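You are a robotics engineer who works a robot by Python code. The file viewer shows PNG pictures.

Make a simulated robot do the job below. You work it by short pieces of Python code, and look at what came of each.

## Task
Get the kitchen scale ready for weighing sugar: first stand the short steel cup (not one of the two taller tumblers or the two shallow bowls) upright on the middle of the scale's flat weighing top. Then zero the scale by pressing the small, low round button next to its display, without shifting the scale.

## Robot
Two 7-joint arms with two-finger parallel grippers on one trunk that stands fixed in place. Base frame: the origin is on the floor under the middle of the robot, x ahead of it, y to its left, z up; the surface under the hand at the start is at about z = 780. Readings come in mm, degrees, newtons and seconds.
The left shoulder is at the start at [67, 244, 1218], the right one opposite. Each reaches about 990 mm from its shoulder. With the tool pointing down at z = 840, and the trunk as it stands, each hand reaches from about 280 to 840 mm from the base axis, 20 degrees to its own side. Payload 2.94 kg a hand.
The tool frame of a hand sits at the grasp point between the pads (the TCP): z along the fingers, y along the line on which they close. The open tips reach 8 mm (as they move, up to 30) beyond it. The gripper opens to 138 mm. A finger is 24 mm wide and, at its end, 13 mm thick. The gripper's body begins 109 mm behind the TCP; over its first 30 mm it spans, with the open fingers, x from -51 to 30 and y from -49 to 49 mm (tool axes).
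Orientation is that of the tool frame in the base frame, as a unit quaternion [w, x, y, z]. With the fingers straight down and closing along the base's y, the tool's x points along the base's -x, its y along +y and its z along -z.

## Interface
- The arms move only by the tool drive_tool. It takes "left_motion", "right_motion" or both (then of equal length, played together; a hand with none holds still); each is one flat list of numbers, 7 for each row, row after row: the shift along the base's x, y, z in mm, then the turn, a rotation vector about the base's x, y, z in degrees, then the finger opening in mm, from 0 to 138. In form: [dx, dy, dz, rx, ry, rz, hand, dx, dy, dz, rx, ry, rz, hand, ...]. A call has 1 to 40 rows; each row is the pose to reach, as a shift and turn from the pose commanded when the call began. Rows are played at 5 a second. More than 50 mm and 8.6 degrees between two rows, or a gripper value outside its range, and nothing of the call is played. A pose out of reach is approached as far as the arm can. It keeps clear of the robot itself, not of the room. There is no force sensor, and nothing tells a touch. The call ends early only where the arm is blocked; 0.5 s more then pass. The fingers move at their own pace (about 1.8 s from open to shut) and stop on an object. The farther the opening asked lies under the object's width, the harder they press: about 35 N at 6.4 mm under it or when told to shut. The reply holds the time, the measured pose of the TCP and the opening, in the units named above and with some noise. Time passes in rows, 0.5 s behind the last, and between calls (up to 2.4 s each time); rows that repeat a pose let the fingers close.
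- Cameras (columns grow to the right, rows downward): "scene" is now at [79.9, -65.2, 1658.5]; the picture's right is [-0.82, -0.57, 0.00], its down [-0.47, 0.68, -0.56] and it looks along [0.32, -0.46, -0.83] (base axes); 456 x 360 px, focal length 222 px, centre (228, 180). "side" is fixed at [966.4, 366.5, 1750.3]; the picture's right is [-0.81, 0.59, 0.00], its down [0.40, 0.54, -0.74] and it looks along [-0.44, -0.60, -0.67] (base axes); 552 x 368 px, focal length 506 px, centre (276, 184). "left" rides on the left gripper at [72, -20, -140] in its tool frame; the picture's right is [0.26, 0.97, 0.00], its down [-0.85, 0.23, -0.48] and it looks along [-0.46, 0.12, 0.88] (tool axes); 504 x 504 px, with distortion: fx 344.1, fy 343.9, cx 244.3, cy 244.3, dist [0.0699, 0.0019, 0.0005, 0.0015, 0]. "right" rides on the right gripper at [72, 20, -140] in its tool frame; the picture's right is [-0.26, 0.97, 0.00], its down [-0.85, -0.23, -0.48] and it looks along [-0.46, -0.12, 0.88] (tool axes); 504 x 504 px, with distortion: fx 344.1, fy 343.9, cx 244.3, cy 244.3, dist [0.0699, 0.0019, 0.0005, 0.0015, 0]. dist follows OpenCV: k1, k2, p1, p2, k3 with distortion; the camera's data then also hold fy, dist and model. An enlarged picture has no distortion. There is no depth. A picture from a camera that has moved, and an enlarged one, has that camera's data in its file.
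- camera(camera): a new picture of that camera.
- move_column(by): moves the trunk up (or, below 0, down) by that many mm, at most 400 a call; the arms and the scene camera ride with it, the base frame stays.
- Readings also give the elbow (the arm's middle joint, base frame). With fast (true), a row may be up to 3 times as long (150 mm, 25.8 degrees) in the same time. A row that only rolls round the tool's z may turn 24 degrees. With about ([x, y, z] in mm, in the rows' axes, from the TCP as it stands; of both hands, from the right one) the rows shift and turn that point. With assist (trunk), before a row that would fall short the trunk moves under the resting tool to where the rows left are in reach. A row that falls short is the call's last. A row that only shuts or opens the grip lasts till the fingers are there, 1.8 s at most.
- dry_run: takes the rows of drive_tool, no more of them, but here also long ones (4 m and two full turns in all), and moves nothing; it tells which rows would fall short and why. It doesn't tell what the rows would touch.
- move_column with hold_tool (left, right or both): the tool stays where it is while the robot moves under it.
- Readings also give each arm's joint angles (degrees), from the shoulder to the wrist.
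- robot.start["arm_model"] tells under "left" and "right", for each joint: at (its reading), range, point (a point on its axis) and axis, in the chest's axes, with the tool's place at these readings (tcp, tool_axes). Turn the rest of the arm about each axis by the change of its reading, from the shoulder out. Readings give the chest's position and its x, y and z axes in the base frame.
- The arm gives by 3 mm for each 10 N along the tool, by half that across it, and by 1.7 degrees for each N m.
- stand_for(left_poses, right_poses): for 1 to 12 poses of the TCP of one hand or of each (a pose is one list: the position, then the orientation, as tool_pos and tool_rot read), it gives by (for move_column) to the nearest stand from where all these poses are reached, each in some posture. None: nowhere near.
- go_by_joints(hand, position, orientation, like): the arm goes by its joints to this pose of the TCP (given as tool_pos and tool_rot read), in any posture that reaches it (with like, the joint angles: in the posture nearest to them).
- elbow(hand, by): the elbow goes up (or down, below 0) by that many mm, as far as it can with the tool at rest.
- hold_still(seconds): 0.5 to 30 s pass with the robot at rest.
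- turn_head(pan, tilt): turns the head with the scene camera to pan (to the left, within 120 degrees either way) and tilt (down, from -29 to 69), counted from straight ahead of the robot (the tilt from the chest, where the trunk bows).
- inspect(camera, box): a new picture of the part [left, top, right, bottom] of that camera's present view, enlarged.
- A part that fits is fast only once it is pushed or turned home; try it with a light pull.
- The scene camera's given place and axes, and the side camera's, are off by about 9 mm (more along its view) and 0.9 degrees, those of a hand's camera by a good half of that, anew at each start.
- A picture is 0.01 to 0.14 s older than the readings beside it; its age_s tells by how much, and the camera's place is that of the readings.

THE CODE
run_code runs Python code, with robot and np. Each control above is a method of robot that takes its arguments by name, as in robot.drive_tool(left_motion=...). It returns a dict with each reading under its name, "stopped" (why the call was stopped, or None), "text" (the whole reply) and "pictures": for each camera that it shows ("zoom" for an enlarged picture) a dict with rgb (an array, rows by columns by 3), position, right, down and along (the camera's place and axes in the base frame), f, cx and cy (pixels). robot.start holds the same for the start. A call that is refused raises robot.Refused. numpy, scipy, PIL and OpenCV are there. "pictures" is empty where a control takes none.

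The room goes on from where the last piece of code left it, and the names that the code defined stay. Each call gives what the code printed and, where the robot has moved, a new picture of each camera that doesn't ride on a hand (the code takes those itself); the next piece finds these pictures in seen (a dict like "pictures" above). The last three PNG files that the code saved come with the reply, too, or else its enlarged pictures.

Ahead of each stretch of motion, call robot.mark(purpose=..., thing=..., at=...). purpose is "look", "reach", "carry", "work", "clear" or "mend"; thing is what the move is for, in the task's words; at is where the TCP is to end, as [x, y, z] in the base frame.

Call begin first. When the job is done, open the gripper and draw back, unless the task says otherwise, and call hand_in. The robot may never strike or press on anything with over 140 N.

Request:
begin()

```text
The code runs in /workdir/runs/start0.
clock: 0.0
left_tool_pos: [510.8, -17.0, 1032.4]
left_tool_rot: [0.0, -0.001, 1.0, 0.001]
left_width: 138.0
left_joint angles: [77.2, 27.4, -47.4, 110.8, 85.2, -115.0, 93.4]
left_elbow: [430.6, 303.4, 1144.4]
right_tool_pos: [364.5, -509.3, 1048.9]
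right_tool_rot: [0.0, 0.0, 1.0, 0.0]
right_width: 137.9
right_joint angles: [26.0, 131.9, -29.9, 130.0, 121.3, -64.2, 21.4]
right_elbow: [33.1, -537.6, 1440.0]
trunk travel left (down, up): [-375.0, 359.0]
chest position: [26.1, -1.3, 1203.6]
chest axes: [[0.9975, 0.0, -0.0701], [0.0, 1.0, 0.0003], [0.0701, -0.0003, 0.9975]]
head pan, tilt: [-55.4, 55.7]
at 0 s; pictures: scene, side
```

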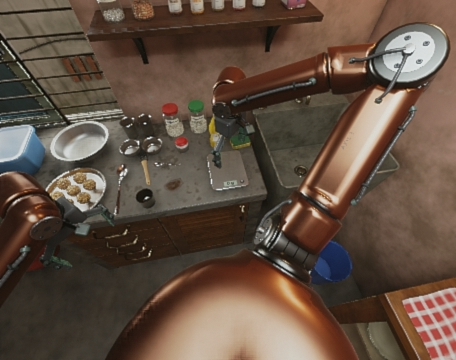

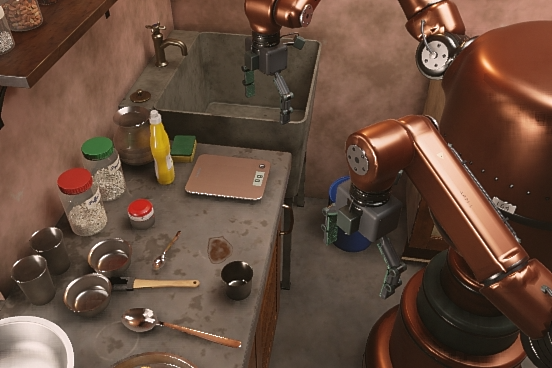

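```python
import numpy as np
from PIL import Image
print(robot.start.keys())
for k,p in robot.start['pictures'].items():
    print(k,{a:b for a,b in p.items() if a!='rgb'})
z1=robot.inspect(camera='side',box=[170,130,290,220])
z2=robot.inspect(camera='side',box=[195,240,285,320])
z3=robot.inspect(camera='scene',box=[120,130,260,220])
for i,z in enumerate((z1,z2,z3)):
    p=z['pictures']['zoom'];print(p['rgb'].shape,{a:b for a,b in p.items() if a!='rgb'})
```

```text
dict_keys(['stopped', 'text', 'clock', 'left_tool_pos', 'left_tool_rot', 'left_width', 'left_joint angles', 'left_elbow', 'right_tool_pos', 'right_tool_rot', 'right_width', 'right_joint angles', 'right_elbow', 'trunk travel left (down, up)', 'chest position', 'chest axes', 'head pan, tilt', 'pictures', 'arm_model'])
scene {'position': array([  79.9,  -65.2, 1658.5]), 'right': array([-0.8232, -0.5677,  0.    ]), 'down': array([-0.4691,  0.6803, -0.5632]), 'along': array([ 0.3197, -0.4636, -0.8264]), 'f': 221.8, 'cx': 228.0, 'cy': 180.0, 'age_s': 0.046}
right {'position': array([ 291. , -489.4, 1188.3]), 'right': array([2.610e-01, 9.654e-01, 4.000e-04]), 'down': array([ 0.8493, -0.2299,  0.4751]), 'along': array([ 0.4588, -0.1236, -0.8799]), 'f': 344.1, 'cx': 244.3, 'cy': 244.3, 'fy': 343.9, 'dist': array([0.0699, 0.0019, 0.0005, 0.0015, 0.    ]), 'model': 'radial', 'age_s': 0.042}
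left {'position': array([ 437.4,  -35.8, 1172.9]), 'right': array([-0.2622,  0.965 ,  0.0014]), 'down': array([0.8489, 0.23  , 0.476 ]), 'along': array([ 0.459 ,  0.126 , -0.8794]), 'f': 344.1, 'cx': 244.3, 'cy': 244.3, 'fy': 343.9, 'dist': array([0.0699, 0.0019, 0.0005, 0.0015, 0.    ]), 'model': 'radial', 'age_s': 0.05}
side {'position': array([ 966.4,  366.5, 1750.3]), 'right': array([-0.808 ,  0.5892,  0.    ]), 'down': array([ 0.3958,  0.5428, -0.7408]), 'along': array([-0.4365, -0.5986, -0.6717]), 'f': 505.5, 'cx': 276.0, 'cy': 184.0, 'age_s': 0.038}
(368, 552, 3) {'position': array([ 966.4,  366.5, 1750.3]), 'right': array([-0.808 ,  0.5892,  0.    ]), 'down': array([ 0.3958,  0.5428, -0.7408]), 'along': array([-0.4365, -0.5986, -0.6717]), 'f': 2067.1, 'cx': 464.1, 'cy': 220.8, 'age_s': 0.038}
(368, 552, 3) {'position': array([ 966.4,  366.5, 1750.3]), 'right': array([-0.808 ,  0.5892,  0.    ]), 'down': array([ 0.3958,  0.5428, -0.7408]), 'along': array([-0.4365, -0.5986, -0.6717]), 'f': 2325.5, 'cx': 441.6, 'cy': -257.6, 'age_s': 0.038}
(360, 456, 3) {'position': array([  79.9,  -65.2, 1658.5]), 'right': array([-0.8232, -0.5677,  0.    ]), 'down': array([-0.4691,  0.6803, -0.5632]), 'along': array([ 0.3197, -0.4636, -0.8264]), 'f': 722.5, 'cx': 351.8, 'cy': 196.3, 'age_s': 0.046}
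at 0 s; pictures: 002_zoom.png, 003_zoom.png, 004_zoom.png
```

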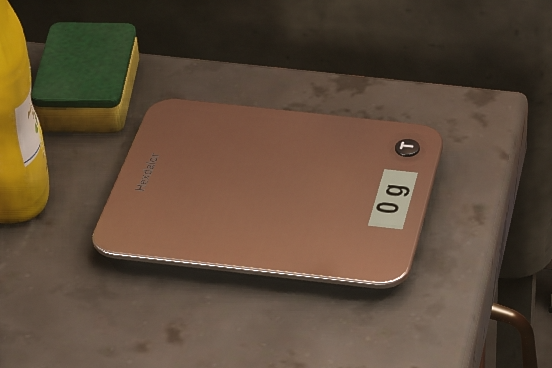

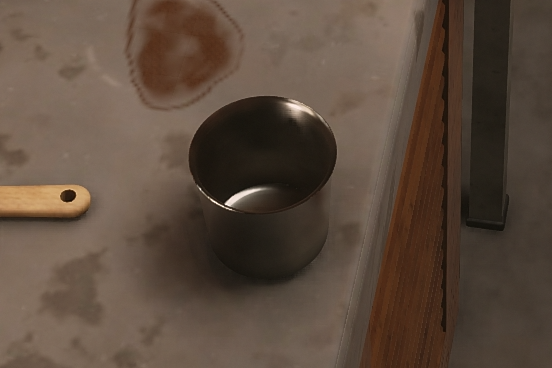

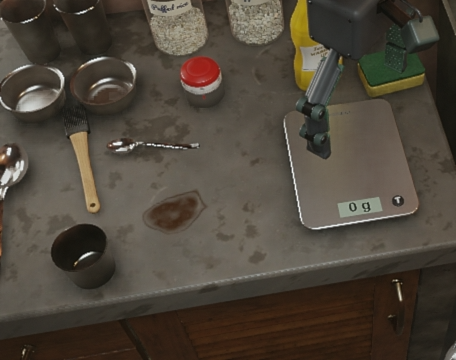

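```python
import cv2
Z1,Z2,Z3=[z['pictures']['zoom'] for z in (z1,z2,z3)]
r=robot.camera(camera='right')['pictures']['right']
l=robot.camera(camera='left')['pictures']['left']
R0,L0=r,l
def save(p,name,s=2):
    im=Image.fromarray(p['rgb']); im=im.resize((im.width*s,im.height*s),Image.LANCZOS); im.save(name)
save(r,'r0.png');save(l,'l0.png')
def ray(p,u,v):
    if 'dist' in p and p.get('dist') is not None:
        K=np.array([[p['f'],0,p['cx']],[0,p.get('fy',p['f']),p['cy']],[0,0,1]])
        x,y=cv2.undistortPoints(np.array([[[u,v]]],float),K,np.array(p['dist'],float))[0,0]
    else:
        x=(u-p['cx'])/p['f'];y=(v-p['cy'])/p['f']
    d=x*np.array(p['right'])+y*np.array(p['down'])+np.array(p['along'])
    return np.array(p['position'],float),d/np.linalg.norm(d)
def onz(p,u,v,z):
    o,d=ray(p,u,v);return o+d*(z-o[2])/d[2]
def proj(p,P):
    P=np.atleast_2d(P).astype(float)-p['position']
    c=np.stack([P@p['right'],P@p['down'],P@p['along']],1)
    x=c[:,0]/c[:,2];y=c[:,1]/c[:,2]
    if p.get('dist') is not None:
        k1,k2,p1,p2,k3=p['dist'];r2=x*x+y*y;f=1+k1*r2+k2*r2**2+k3*r2**3
        x,y=x*f+2*p1*x*y+p2*(r2+2*x*x),y*f+p1*(r2+2*y*y)+2*p2*x*y
    return np.stack([x*p['f']+p['cx'],y*p.get('fy',p['f'])+p['cy']],1)
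def tri(*obs):
    A=np.zeros((3,3));b=np.zeros(3)
    for p,u,v in obs:
        o,d=ray(p,u,v);M=np.eye(3)-np.outer(d,d);A+=M;b+=M@o
    P=np.linalg.solve(A,b)
    return P.round(1),[round(float(np.linalg.norm(np.cross(P-ray(*q)[0],ray(*q)[1]))),1) for q in obs]
print('button',tri((Z1,406,147),(Z3,398,200)))
print('cup rim',tri((Z2,263,154),(Z3,79,248)))
print('brush hole',tri((Z2,68,196),(Z3,93,206)))
```

```text
button (array([ 345.7, -562.4,  815.1]), [7.0, 7.0])
cup rim (array([ 628.8, -246.8,  857.9]), [3.9, 3.9])
brush hole (array([ 700.9, -319.1,  803.6]), [3.7, 3.7])
at 0 s; pictures: r0.png, l0.png
```

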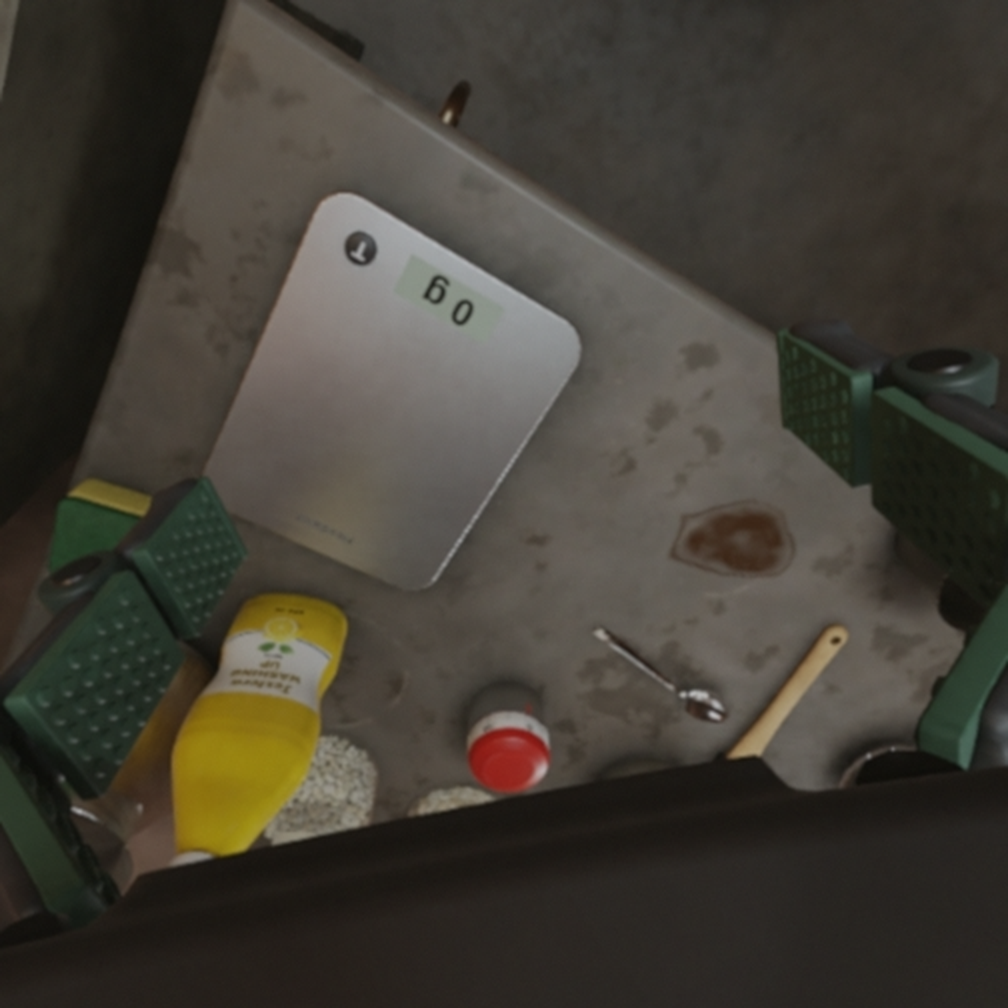

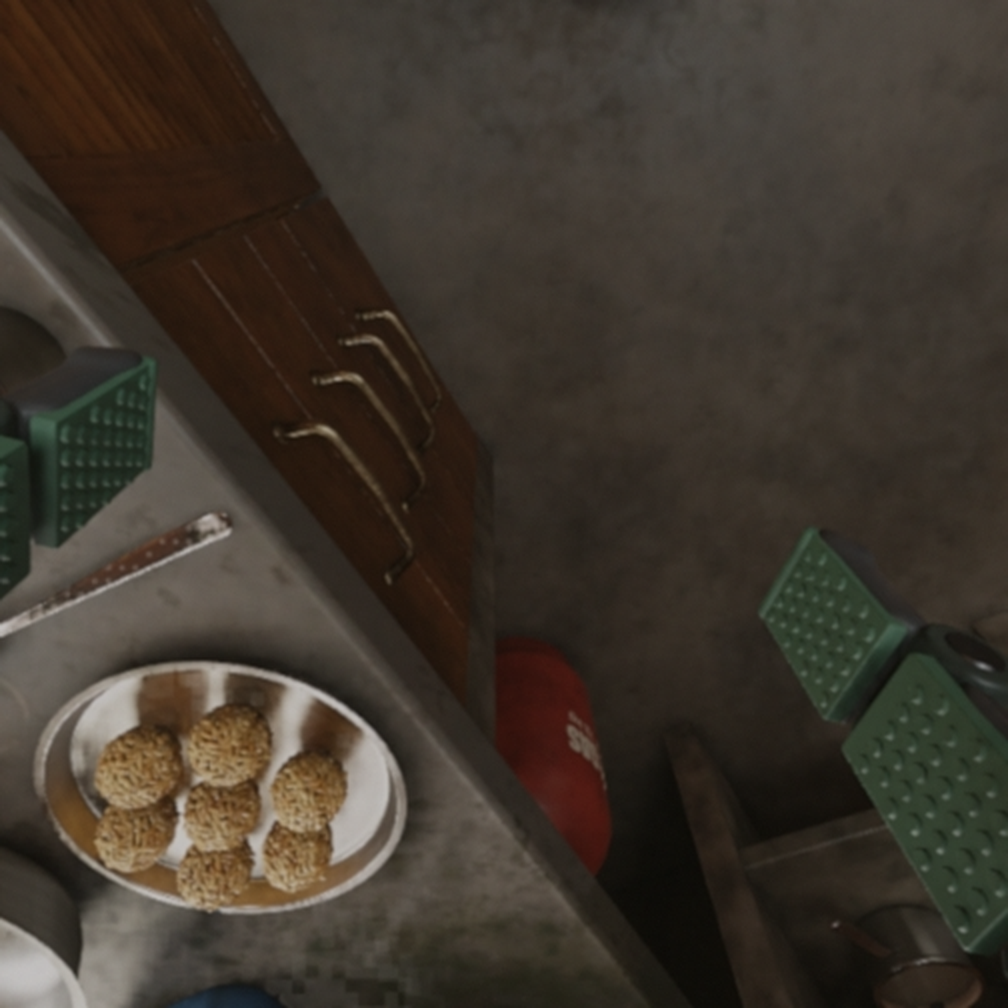

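```python
print('button',tri((R0,180.2,124),(Z1,406,147)), tri((R0,180.2,124),(Z3,398,200)))
print('brush hole',tri((R0,417.5,318.5),(Z2,68,196)),tri((R0,417.5,318.5),(Z3,93,206)))
for z in (780,790,800):
    print(z,'hole',onz(R0,417.5,318.5,z).round(),onz(Z2,68,196,z).round(),onz(Z3,93,206,z).round())
    print(z,'button',onz(R0,180.2,124,z+15).round(),onz(Z1,406,147,z+15).round(),onz(Z3,398,200,z+15).round())
RZ=robot.inspect(camera='right',box=[90,85,305,300])['pictures']['zoom']
SZ=robot.inspect(camera='side',box=[0,160,300,360])['pictures']['zoom']
CZ=robot.inspect(camera='scene',box=[100,100,200,220])['pictures']['zoom']
save(RZ,'a.png');save(SZ,'b.png');save(CZ,'c.png')
print(robot.start['arm_model']['right'])
```

```text
button (array([ 334.1, -572.3,  796.4]), [0.7, 0.7]) (array([ 336.4, -561.2,  835.5]), [7.0, 7.0])
brush hole (array([ 693.2, -331.1,  780. ]), [0.7, 0.7]) (array([ 714.8, -327.6,  771.4]), [10.3, 10.3])
780 hole [ 692. -331.  780.] [ 694. -332.  780.] [ 721. -330.  780.]
780 button [ 335. -573.  795.] [ 333. -573.  795.] [ 355. -582.  795.]
790 hole [ 683. -335.  790.] [ 696. -325.  790.] [ 713. -327.  790.]
790 button [ 334. -571.  805.] [ 339. -563.  805.] [ 352. -576.  805.]
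800 hole [ 673. -338.  800.] [ 699. -317.  800.] [ 706. -324.  800.]
800 button [ 333. -569.  815.] [ 346. -553.  815.] [ 349. -570.  815.]
{'at': [26.0, 131.87, -29.88, 130.01, 121.32, -64.21, 21.39], 'range': [[-66.0, 170.0], [-23.0, 147.0], [-147.0, 147.0], [2.0, 144.0], [-164.0, 164.0], [-115.0, 115.0], [-172.0, 172.0]], 'point': [[19.7, -174.6, 0.1], [29.2, -247.8, 2.3], [8.7, -332.9, 72.7], [-8.4, -537.8, 238.3], [102.9, -524.1, 212.7], [330.5, -507.8, 126.2], [334.3, -507.9, 71.3]], 'axis': [[-0.0001, -0.9552, 0.2958], [-0.8987, -0.1297, -0.419], [-0.1832, -0.757, 0.6272], [0.1021, 0.6199, 0.778], [0.8667, 0.3284, -0.3755], [0.3641, -0.931, 0.0259], [0.07, -0.0004, -0.9975]], 'slides': [False, False, False, False, False, False, False], 'tcp': [348.4, -507.9, -130.2], 'tool_axes': [[-0.9975, -0.0004, -0.07], [-0.0003, 1.0, -0.0004], [0.07, -0.0004, -0.9975]]}
at 0 s; pictures: a.png, b.png, c.png
```

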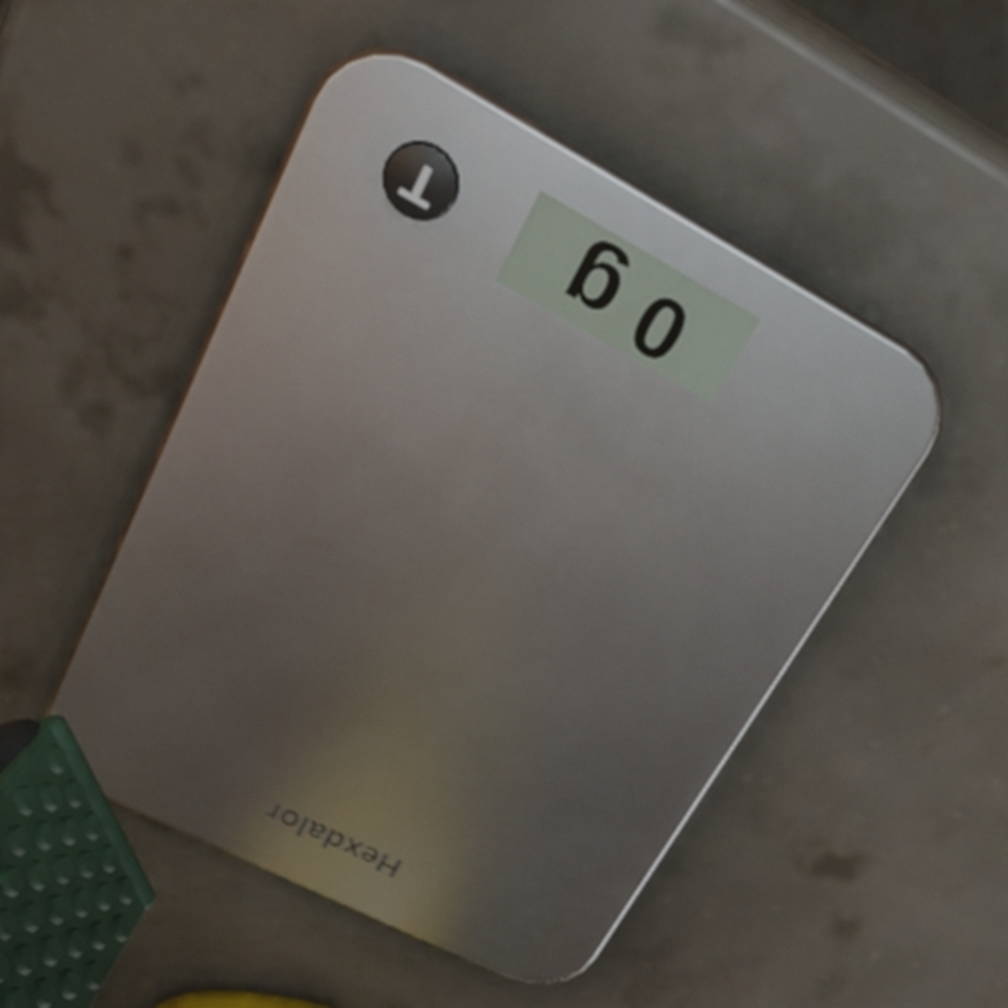

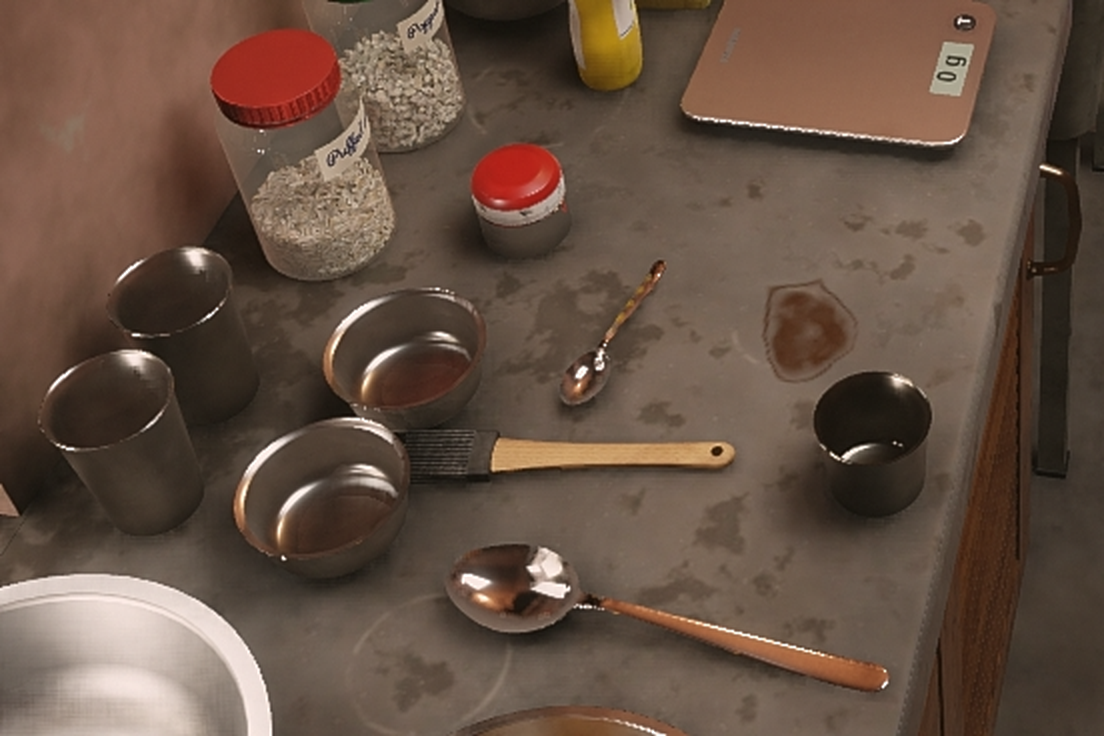

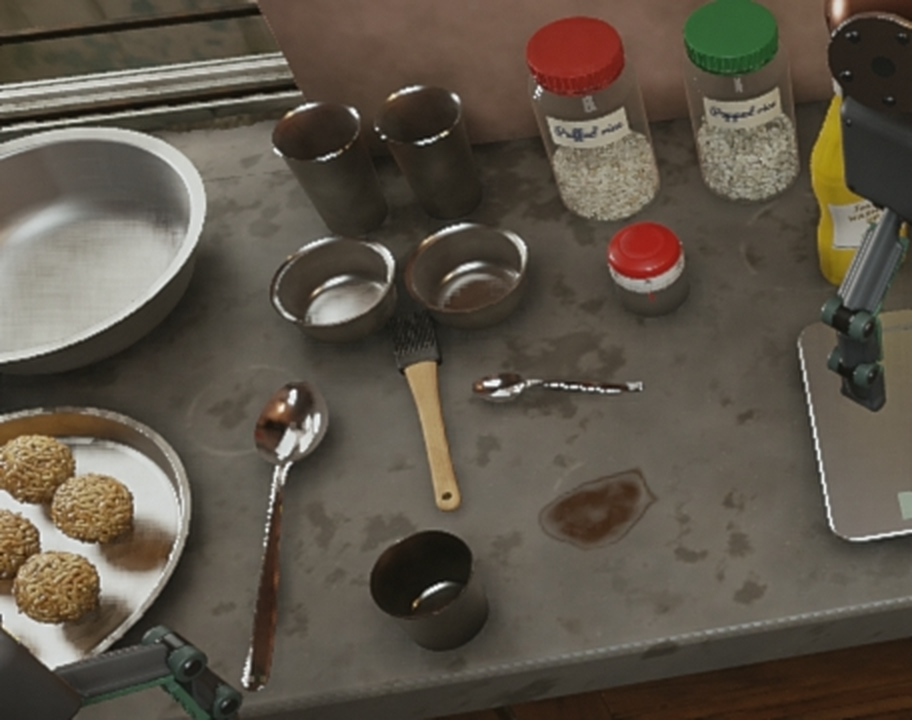

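```python
# display corners
dr=[(540/2,192/2),(759/2,318/2),(712/2,401/2),(497/2,280/2)]
ds=[(417.5,173),(403,229),(368,224),(384,169)]
for a,b in zip(dr,ds): print('disp',tri((RZ,*a),(Z1,*b)))
print('button',tri((RZ,421/2,181/2),(Z1,406.5,147)))
zs=795
E={'near':[(440,72),(890,340)],'right':[(310,108),(55,700)],'far':[(120,805),(500,975)],'left':[(930,447),(595,955)]}
Ln={k:[onz(RZ,u/2,v/2,zs)[:2] for u,v in e] for k,e in E.items()}
def inter(a,b):
    t=np.linalg.solve(np.array([a[1]-a[0],b[0]-b[1]]).T,b[0]-a[0]);return a[0]+t[0]*(a[1]-a[0])
C=[inter(Ln[a],Ln[b]) for a,b in (('near','right'),('right','far'),('far','left'),('left','near'))]
C=np.array(C);print(C.round(1),C.mean(0),[np.linalg.norm(C[i]-C[i-1]).round(1) for i in range(4)])
for k,e in Ln.items(): d=e[1]-e[0];print(k,np.degrees(np.arctan2(d[1],d[0])))
# cup in side
def circ(P):
    A=np.c_[2*P[:,:2],np.ones(len(P))];s=np.linalg.lstsq(A,(P[:,:2]**2).sum(1),rcond=None)[0]
    r=np.sqrt(s[2]+s[0]**2+s[1]**2);return s[:2].round(1),round(r,1),np.abs(np.linalg.norm(P[:,:2]-s[:2],axis=1)-r).max().round(1)
rim=[(189,158),(200,125),(230,102),(268,95.5),(305,106),(330,128),(337,153),(327,181),(300,204),(260,213.5),(222,206),(197,185)]
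for z in (830,835,840,845,850): print(z,circ(np.array([onz(Z2,u,v,z) for u,v in rim])))
foot=[(212,248),(228,268),(250,278),(275,280),(300,272),(320,253),(327,235)]
for z in (778,782,786):print(z,circ(np.array([onz(Z2,u,v,z) for u,v in foot])))
print(proj(L0,[[620,-255,840],[620,-255,780]])*2,proj(R0,[[620,-255,840],[620,-255,780]])*2)
```

```text
disp (array([ 343.5, -546.2,  795.1]), [1.6, 1.6])
disp (array([ 385. , -504.5,  794.6]), [1.6, 1.6])
disp (array([ 401.9, -521.1,  795.9]), [0.9, 0.9])
disp (array([ 360.3, -562.5,  795.8]), [1.0, 1.0])
button (array([ 334.3, -572. ,  796.7]), [1.0, 1.0])
[[ 298.5 -576.5]
 [ 452.  -731. ]
 [ 568.9 -613.5]
 [ 415.9 -460. ]] [ 433.81596512 -595.29187852] [np.float64(165.4), np.float64(217.8), np.float64(165.8), np.float64(216.7)]
near 44.758417190304044
right -45.193147317647394
far 45.14202162054146
left -45.10561904122129
830 (array([ 617.4, -262. ]), np.float64(36.4), np.float64(0.8))
835 (array([ 619.3, -258.6]), np.float64(36.2), np.float64(0.8))
840 (array([ 621.2, -255.2]), np.float64(36.0), np.float64(0.8))
845 (array([ 623.1, -251.7]), np.float64(35.8), np.float64(0.8))
850 (array([ 625. , -248.3]), np.float64(35.6), np.float64(0.8))
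778 (array([ 621.6, -254.4]), np.float64(29.6), np.float64(0.3))
782 (array([ 623. , -251.9]), np.float64(29.5), np.float64(0.3))
786 (array([ 624.5, -249.3]), np.float64(29.4), np.float64(0.3))
[[-43.15293618 378.51541908]
 [ 30.1555942  343.32781594]] [[1011.08153627  589.18254951]
 [ 949.50505548  535.27963338]]
at 0 s; pictures: none, as the robot has not moved
```

```python
from scipy.spatial.transform import Rotation as Rot
cmd={'p':np.array([364.5,-509.3,1048.9]),'R':Rot.from_quat([0,1,0,0]),'w':138.}
Rdown=Rot.from_quat([0,1,0,0])
def rows_to(points):
    rows=[]
    for p,R,w in points:
        rv=np.degrees((R*cmd['R'].inv()).as_rotvec())
        rows+=list(map(float,np.r_[np.array(p)-cmd['p'],rv,w]))
    return rows
wp=[([622,-254,905],Rdown,110),([622,-254,825],Rdown,110),([622,-254,900],Rdown,60),([436,-598,900],Rdown,60),([436,-598,840],Rdown,60),([436,-598,910],Rdown,100),([334,-572,880],Rdown,0),([334,-572,825],Rdown,0),([334,-572,980],Rdown,100)]
print(robot.dry_run(right_motion=rows_to(wp))['text'])
print(onz(SZ,885/2,680/2,785), onz(SZ,608/2,70/2,785))
```

```text
every row is in reach
[ 696.24416741 -130.74512671  785.        ] [ 583.71123862 -698.59524763  785.        ]
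at 0 s; pictures: scene, side
```

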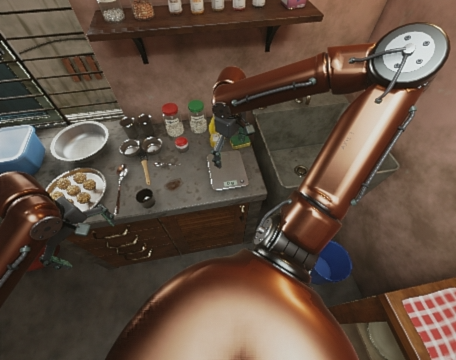

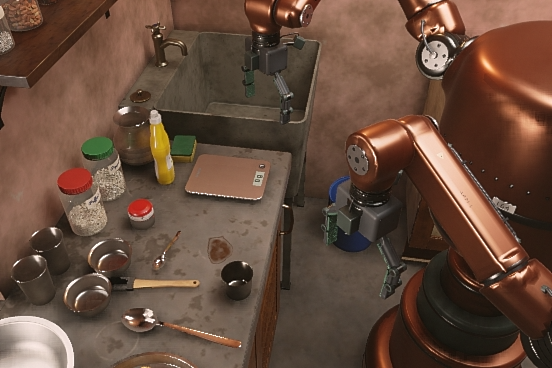

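```python
from scipy.interpolate import CubicSpline, PchipInterpolator
from scipy.spatial.transform import Slerp
def bez(ctrl,n=400):
    ctrl=np.array(ctrl,float);t=np.linspace(0,1,n)[:,None,None]
    P=np.repeat(ctrl[None],n,0)
    while P.shape[1]>1: P=(1-t)*P[:,:-1]+t*P[:,1:]
    return P[:,0]
def plan(ctrl,R=None,w=None,vmax=42,nmin=3,wspan=(0,1)):
    P=bez([cmd['p']]+list(ctrl));s=np.r_[0,np.cumsum(np.linalg.norm(np.diff(P,axis=0),axis=1))]
    R=cmd['R'] if R is None else R; w=cmd['w'] if w is None else w
    ang=np.degrees((R*cmd['R'].inv()).magnitude())
    n=max(nmin,int(np.ceil(1.5*s[-1]/vmax)),int(np.ceil(1.5*ang/7.5)))
    t=np.arange(1,n+1)/n;u=3*t**2-2*t**3
    sl=Slerp([0,1],Rot.concatenate([cmd['R'],R]))
    out=[]
    for ui,ti in zip(u,t):
        p=np.array([np.interp(ui*s[-1],s,P[:,k]) for k in range(3)])
        f=np.clip((ti-wspan[0])/(wspan[1]-wspan[0]),0,1)
        out.append((p,sl(min(ui,1)),cmd['w']+(w-cmd['w'])*f))
    return out
def play(pts):
    res=robot.drive_tool(right_motion=rows_to(pts))
    cmd['p'],cmd['R'],cmd['w']=np.array(pts[-1][0],float),pts[-1][1],pts[-1][2]
    print('stopped',res['stopped'],'clock',res['clock'],'pos',res['right_tool_pos'],'rot',res['right_tool_rot'],'w',res['right_width'],'\njoints',res['right_joint angles'],'elbow',res['right_elbow'],'chest',res.get('chest position'))
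    return res
robot.mark(purpose='reach',thing='short steel cup',at=[622,-254,895])
res=play(plan([[560,-315,1010],[622,-254,960],[622,-254,895]],w=108))
R1=robot.camera(camera='right')['pictures']['right'];save(R1,'r1.png')
```

```text
stopped None clock 3.8 pos [620.7, -253.9, 895.3] rot [-0.002, -0.001, 1.0, 0.0] w 108.4 
joints [61.7, 54.3, -53.0, 101.0, 77.5, -95.5, 54.8] elbow [344.2, -478.7, 1128.4] chest [26.1, -1.1, 1204.0]
at 4 s; pictures: scene, side, r1.png
```

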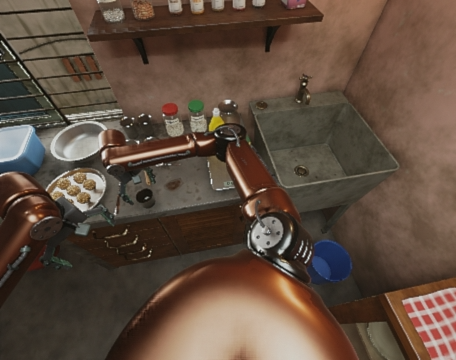

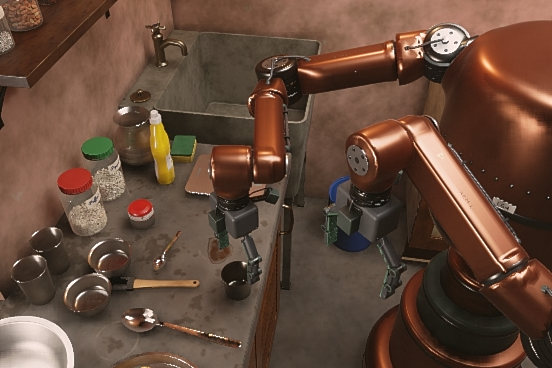

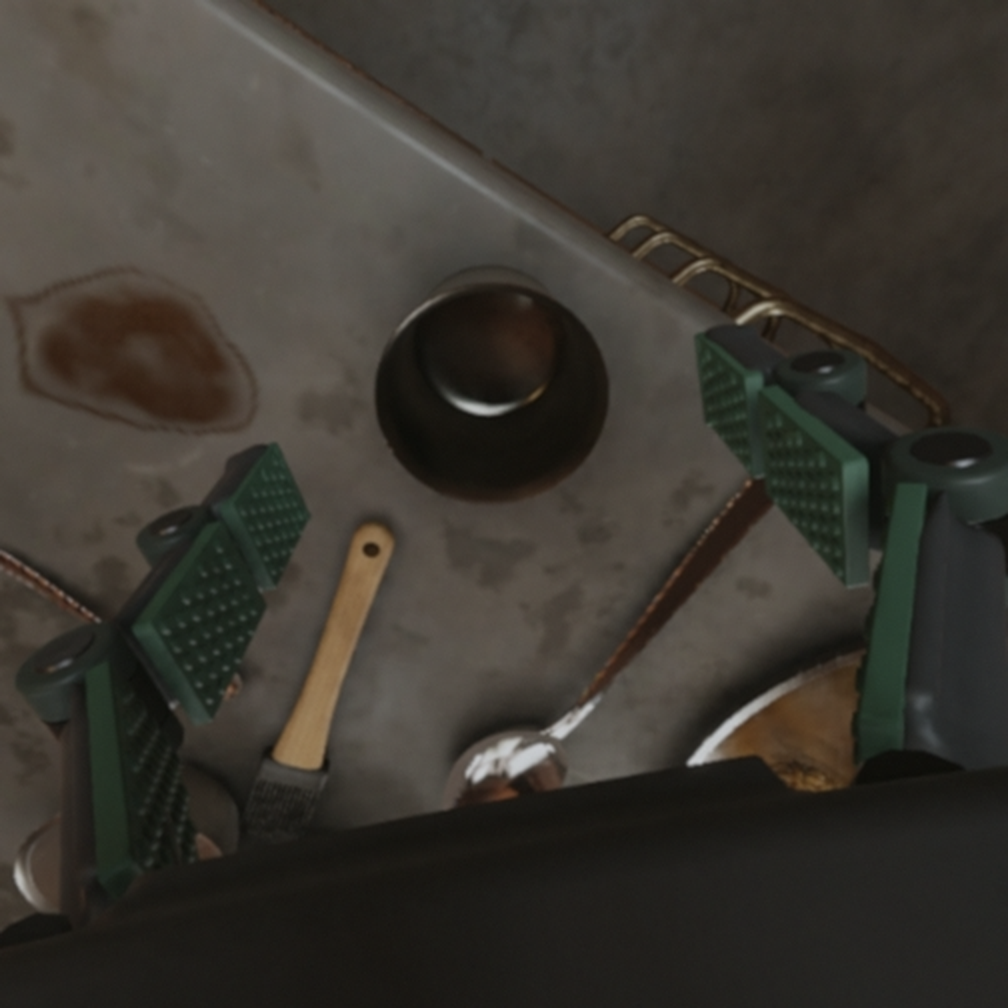

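```python
print('hole',tri((R0,417.5,318.5),(R1,371/2,549/2)),tri((Z2,68,196),(R1,371/2,549/2)))
rim1=np.array([(375,395),(387,345),(425,302),(490,281),(550,296),(595,341),(609,392),(595,445),(550,486),(490,502),(430,487),(390,447)])/2
for z in (835,840,845,850): print(z,circ(np.array([onz(R1,u,v,z) for u,v in rim1])))
def toolframe(res):
    q=res['right_tool_rot'];return np.array(res['right_tool_pos']),Rot.from_quat([q[1],q[2],q[3],q[0]])
def fingerpts(p,res,pts,ysign):
    o_t,Rt=toolframe(res);w=res['right_width']
    for u,v in pts:
        o,d=ray(p,u/2,v/2);o=Rt.inv().apply(o-o_t);d=Rt.inv().apply(d)
        t=(ysign*w/2-o[1])/d[1];print((o+t*d).round(1))
fingerpts(R1,res,[(696,335),(702,418),(748,373),(750,472)],1)
fingerpts(R1,res,[(275,444),(309,514),(240,506),(275,588)],-1)
print('start');fingerpts(R0,robot.start,[(779,332),(781,417)],1);fingerpts(R0,robot.start,[(206,478),(247,551)],-1)
A=robot.inspect(camera='right',box=[170,115,320,265])['pictures']['zoom'];save(A,'a.png')
B=robot.inspect(camera='side',box=[185,200,305,310])['pictures']['zoom'];save(B,'b.png')
```

```text
hole (array([ 698.8, -328.9,  775. ]), [1.1, 1.1]) (array([ 694.8, -326.9,  785.1]), [1.0, 1.0])
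835 (array([ 623.7, -253.5]), np.float64(35.8), np.float64(0.5))
840 (array([ 621.8, -253. ]), np.float64(34.9), np.float64(0.5))
845 (array([ 620. , -252.6]), np.float64(34.0), np.float64(0.5))
850 (array([ 618.1, -252.1]), np.float64(33.1), np.float64(0.5))
[15.4 54.2 19.3]
[-8.1 54.2 24.1]
[ 19.1  54.2 -18.1]
[ -4.4  54.2 -13.2]
[ 12.9 -54.2  25.7]
[ -9.8 -54.2  26.7]
[ 11.5 -54.2  -4.7]
[ -9.8 -54.2  -7.5]
start
[17.2 69.   7.9]
[-4.  69.  10.3]
[ 14.6 -69.   14.4]
[ -8.6 -69.   15.4]
at 4 s; pictures: a.png, b.png
```

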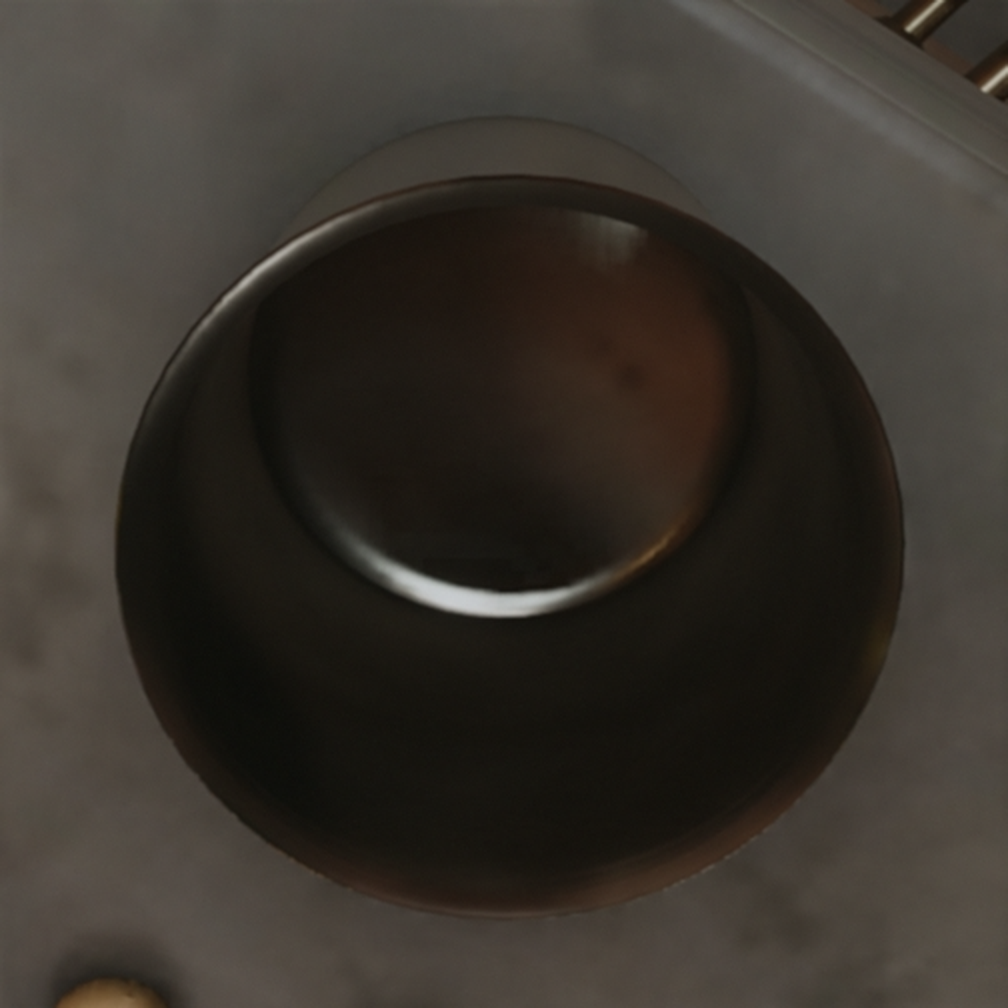

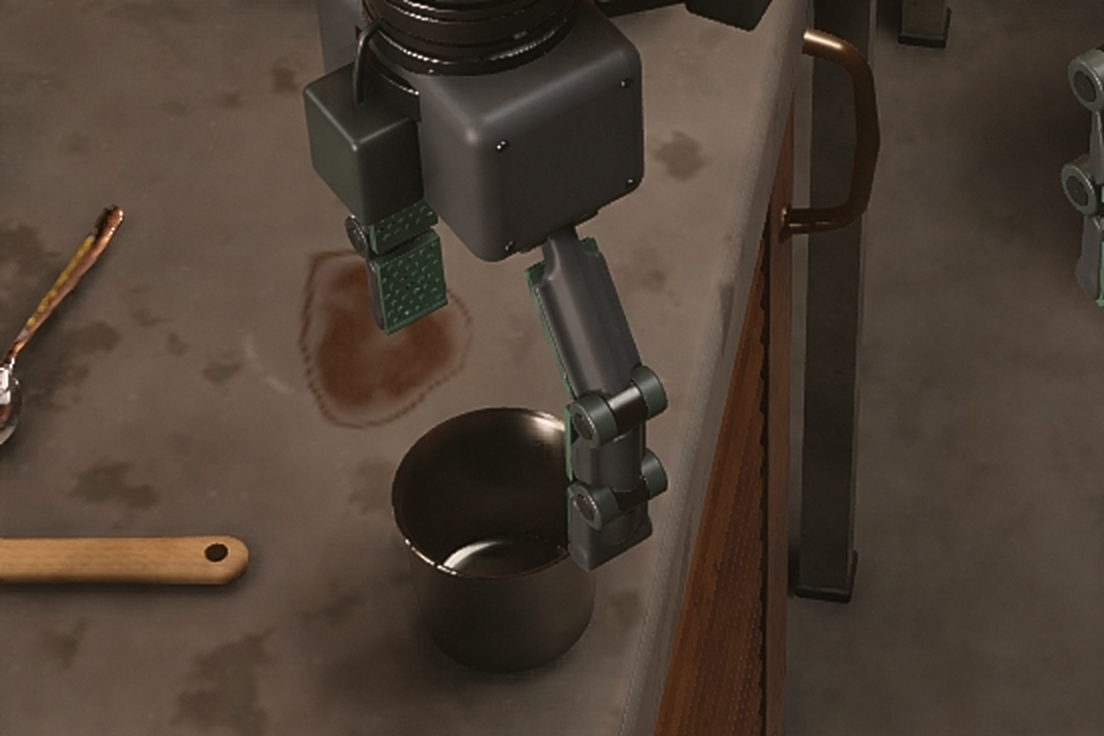

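```python
res1=res
robot.mark(purpose='reach',thing='short steel cup',at=[624,-253.5,841])
pts=plan([[624,-253.5,870],[624,-253.5,841]],w=88,vmax=22)
pts+= [(pts[-1][0],Rdown,62.),(pts[-1][0],Rdown,62.)]
res=play(pts);res2=res
R2=robot.camera(camera='right')['pictures']['right'];save(R2,'r2.png')
B2=robot.inspect(camera='side',box=[185,210,305,320])['pictures']['zoom'];save(B2,'b.png')
```

```text
stopped None clock 6.2 pos [622.9, -251.3, 842.2] rot [0.002, -0.003, 1.0, 0.0] w 70.5 
joints [58.2, 51.9, -55.3, 98.6, 72.7, -91.1, 53.7] elbow [340.1, -476.3, 1098.5] chest [26.1, -1.1, 1204.0]
at 6 s; pictures: scene, side, r2.png, b.png
```

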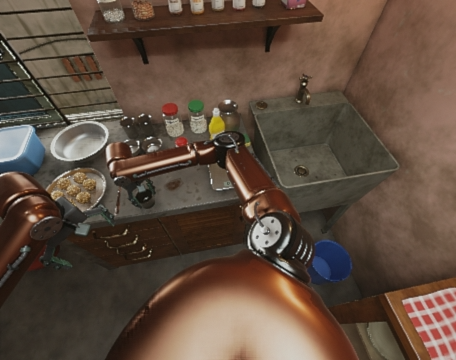

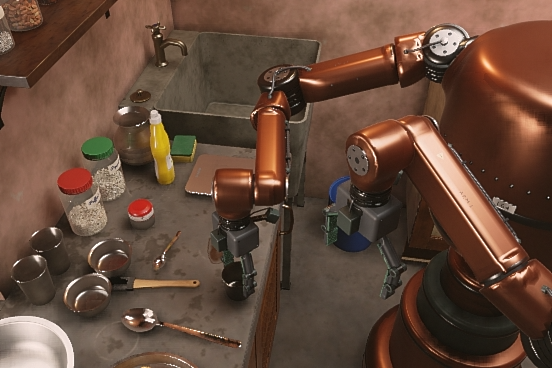

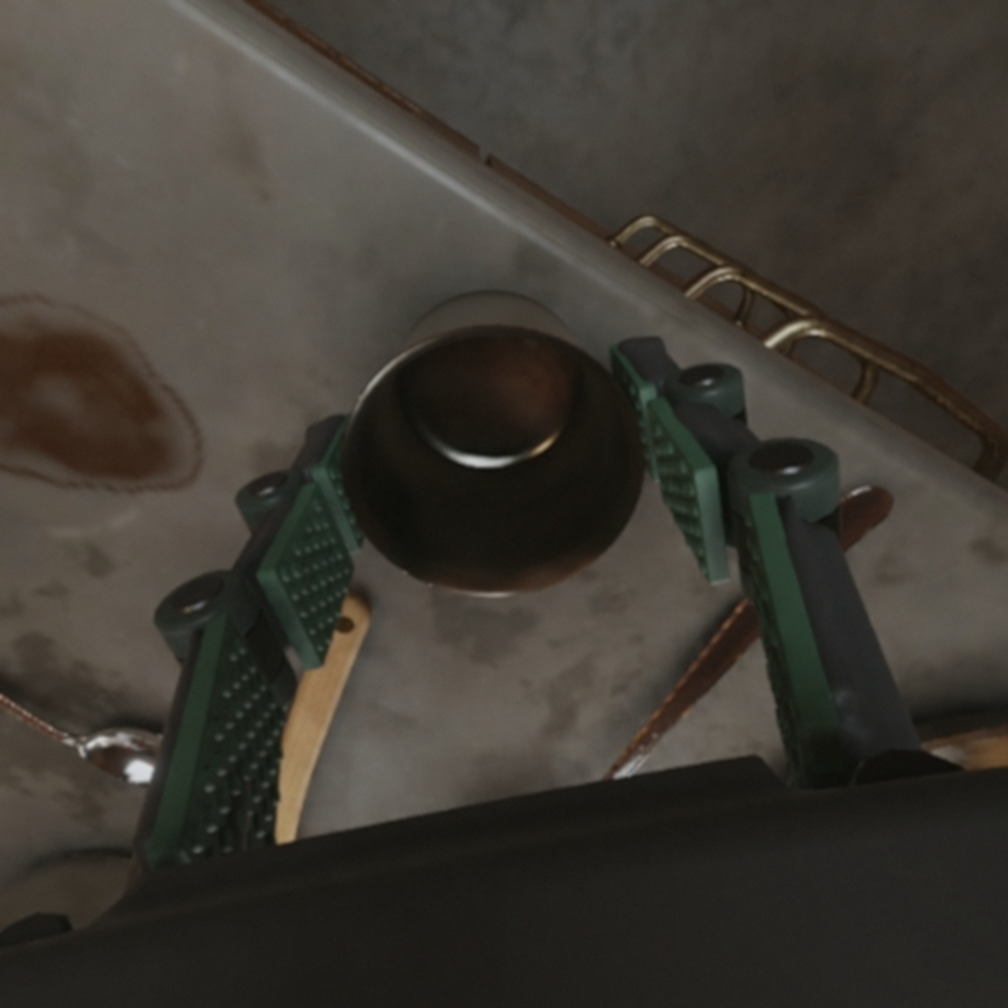

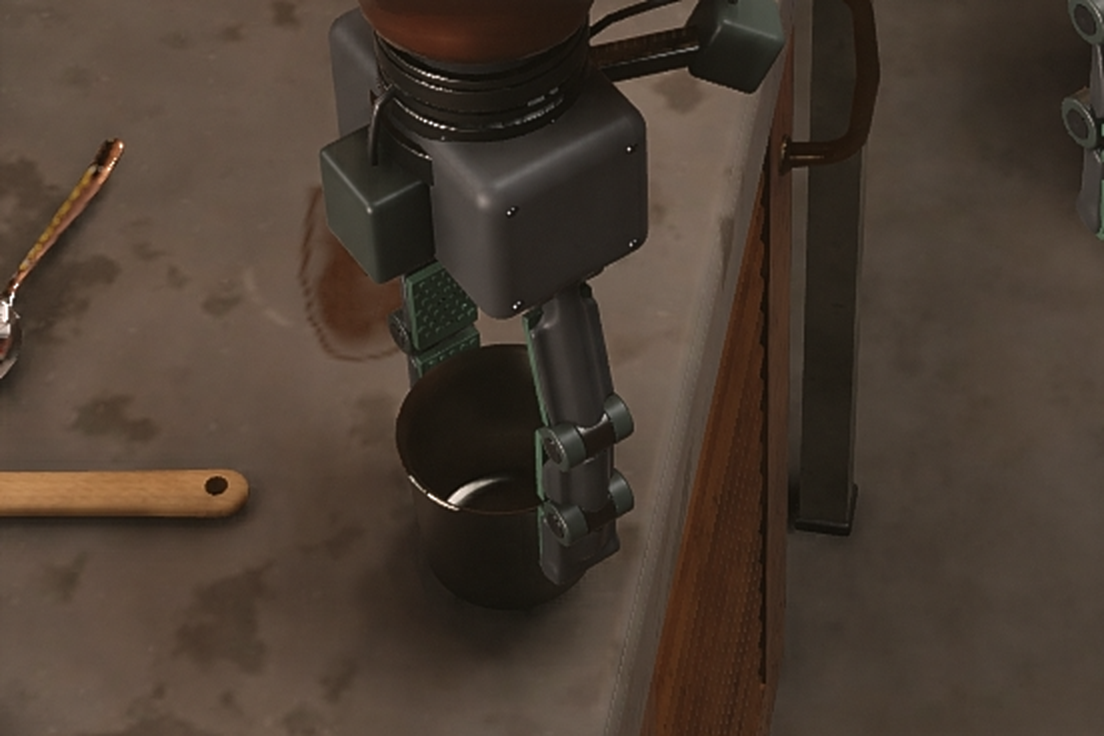

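```python
def ortho(p,x0,x1,y0,y1,z,s=2):
    xs=np.arange(x0,x1,1/s);ys=np.arange(y0,y1,1/s);X,Y=np.meshgrid(xs,ys)
    uv=proj(p,np.c_[X.ravel(),Y.ravel(),np.full(X.size,z)]).astype(np.float32)-0.5
    return cv2.remap(p['rgb'],uv[:,0].reshape(X.shape),uv[:,1].reshape(X.shape),cv2.INTER_LINEAR)
def hp(im,a=2,b=16):
    g=cv2.cvtColor(im,cv2.COLOR_RGB2GRAY).astype(np.float32);return cv2.GaussianBlur(g,(0,0),a)-cv2.GaussianBlur(g,(0,0),b)
def match(pa,pb,x,y,z,h=20,m=14,s=2):
    a=hp(ortho(pa,x-h-m,x+h+m,y-h-m,y+h+m,z,s))[m*s:-m*s,m*s:-m*s];b=hp(ortho(pb,x-h-m,x+h+m,y-h-m,y+h+m,z,s))
    c=cv2.matchTemplate(b,a,cv2.TM_CCOEFF_NORMED);j,i=np.unravel_index(c.argmax(),c.shape)
    di=dj=0
    if 0<i<c.shape[1]-1 and 0<j<c.shape[0]-1:
        di=0.5*(c[j,i-1]-c[j,i+1])/(c[j,i-1]-2*c[j,i]+c[j,i+1]);dj=0.5*(c[j-1,i]-c[j+1,i])/(c[j-1,i]-2*c[j,i]+c[j+1,i])
    ua=proj(pa,[x,y,z])[0];ub=proj(pb,[x+(i+di)/s-m,y+(j+dj)/s-m,z])[0]
    return ua,ub,c.max()
pp=[onz(R0,u/2,v/2,779) for u,v in [(538,540),(680,430),(698,355),(735,540),(480,182),(175,260),(240,80),(625,462),(620,680),(830,565)]]
for P in pp:
    for nm,pb in (('Z1',Z1),('SZ',SZ),('R1',R1)):
        uv=proj(pb,P)[0];H,W=pb['rgb'].shape[:2]
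        if 25<uv[0]<W-25 and 25<uv[1]<H-25:
            ua,ub,c=match(R0,pb,P[0],P[1],779)
            print(P.round()[:2],nm,round(float(c),2),tri((R0,*ua),(pb,*ub)))
rim2=np.array([(343,465),(355,410),(405,352),(490,325),(570,343),(625,395),(644,465),(625,530),(570,577),(495,594),(420,582),(365,535)])/2
for z in (835,838,841,845): print(z,circ(np.array([onz(R2,u,v,z) for u,v in rim2])))
```

```text
[ 553. -524.] Z1 0.77 (array([ 554.5, -524.1,  776.7]), [0.2, 0.2])
[ 553. -524.] SZ 0.97 (array([ 554.8, -523.9,  775.8]), [0.5, 0.5])
[ 495. -417.] SZ 0.98 (array([ 496.2, -415.4,  774.8]), [1.4, 1.4])
[ 449. -400.] SZ 0.97 (array([ 449. , -398.3,  774.7]), [1.7, 1.7])
[ 589. -392.] SZ 0.98 (array([ 591. , -390.4,  774.8]), [0.7, 0.7])
[ 589. -392.] R1 0.98 (array([ 594.3, -389.6,  770.5]), [0.3, 0.3])
[ 322. -502.] Z1 0.71 (array([ 319.8, -500.5,  775.3]), [3.0, 3.0])
[ 322. -502.] SZ 0.64 (array([ 320.3, -501. ,  775.4]), [2.3, 2.3])
[ 317. -679.] Z1 0.93 (array([ 316.1, -679.3,  776.5]), [1.5, 1.5])
[ 248. -606.] Z1 0.92 (array([ 245.6, -606. ,  775.5]), [2.2, 2.2])
[ 509. -455.] SZ 0.97 (array([ 509.9, -453.7,  775.1]), [1.1, 1.1])
[ 697. -492.] SZ 0.77 (array([ 700.7, -491.3,  774.4]), [0.7, 0.7])
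[ 626. -331.] SZ 0.42 (array([ 618.1, -327. ,  781. ]), [7.4, 7.4])
[ 626. -331.] R1 0.76 (array([ 633.7, -327.1,  769.9]), [0.0, 0.0])
835 (array([ 624.3, -251.1]), np.float64(36.0), np.float64(0.7))
838 (array([ 622.8, -250.7]), np.float64(35.3), np.float64(0.7))
841 (array([ 621.3, -250.3]), np.float64(34.5), np.float64(0.7))
845 (array([ 619.2, -249.8]), np.float64(33.6), np.float64(0.6))
at 6 s; pictures: none, as the robot has not moved
```

```python
robot.mark(purpose='carry',thing='short steel cup',at=[437,-598,861])
res=play(plan([[624,-253.5,935],[590,-320,925],[437,-598,945],[437,-598,885]],vmax=42));res3=res
R3=robot.camera(camera='right')['pictures']['right'];save(R3,'r3.png')
B3=robot.inspect(camera='side',box=[170,110,290,220])['pictures']['zoom'];save(B3,'b.png')
```

```text
stopped None clock 10.5 pos [436.0, -598.4, 886.6] rot [-0.001, -0.002, 1.0, -0.001] w 70.5 
joints [26.7, 103.0, -42.3, 110.5, 95.9, -66.8, 19.6] elbow [104.4, -613.8, 1276.9] chest [25.5, -0.8, 1202.6]
at 11 s; pictures: scene, side, r3.png, b.png
```

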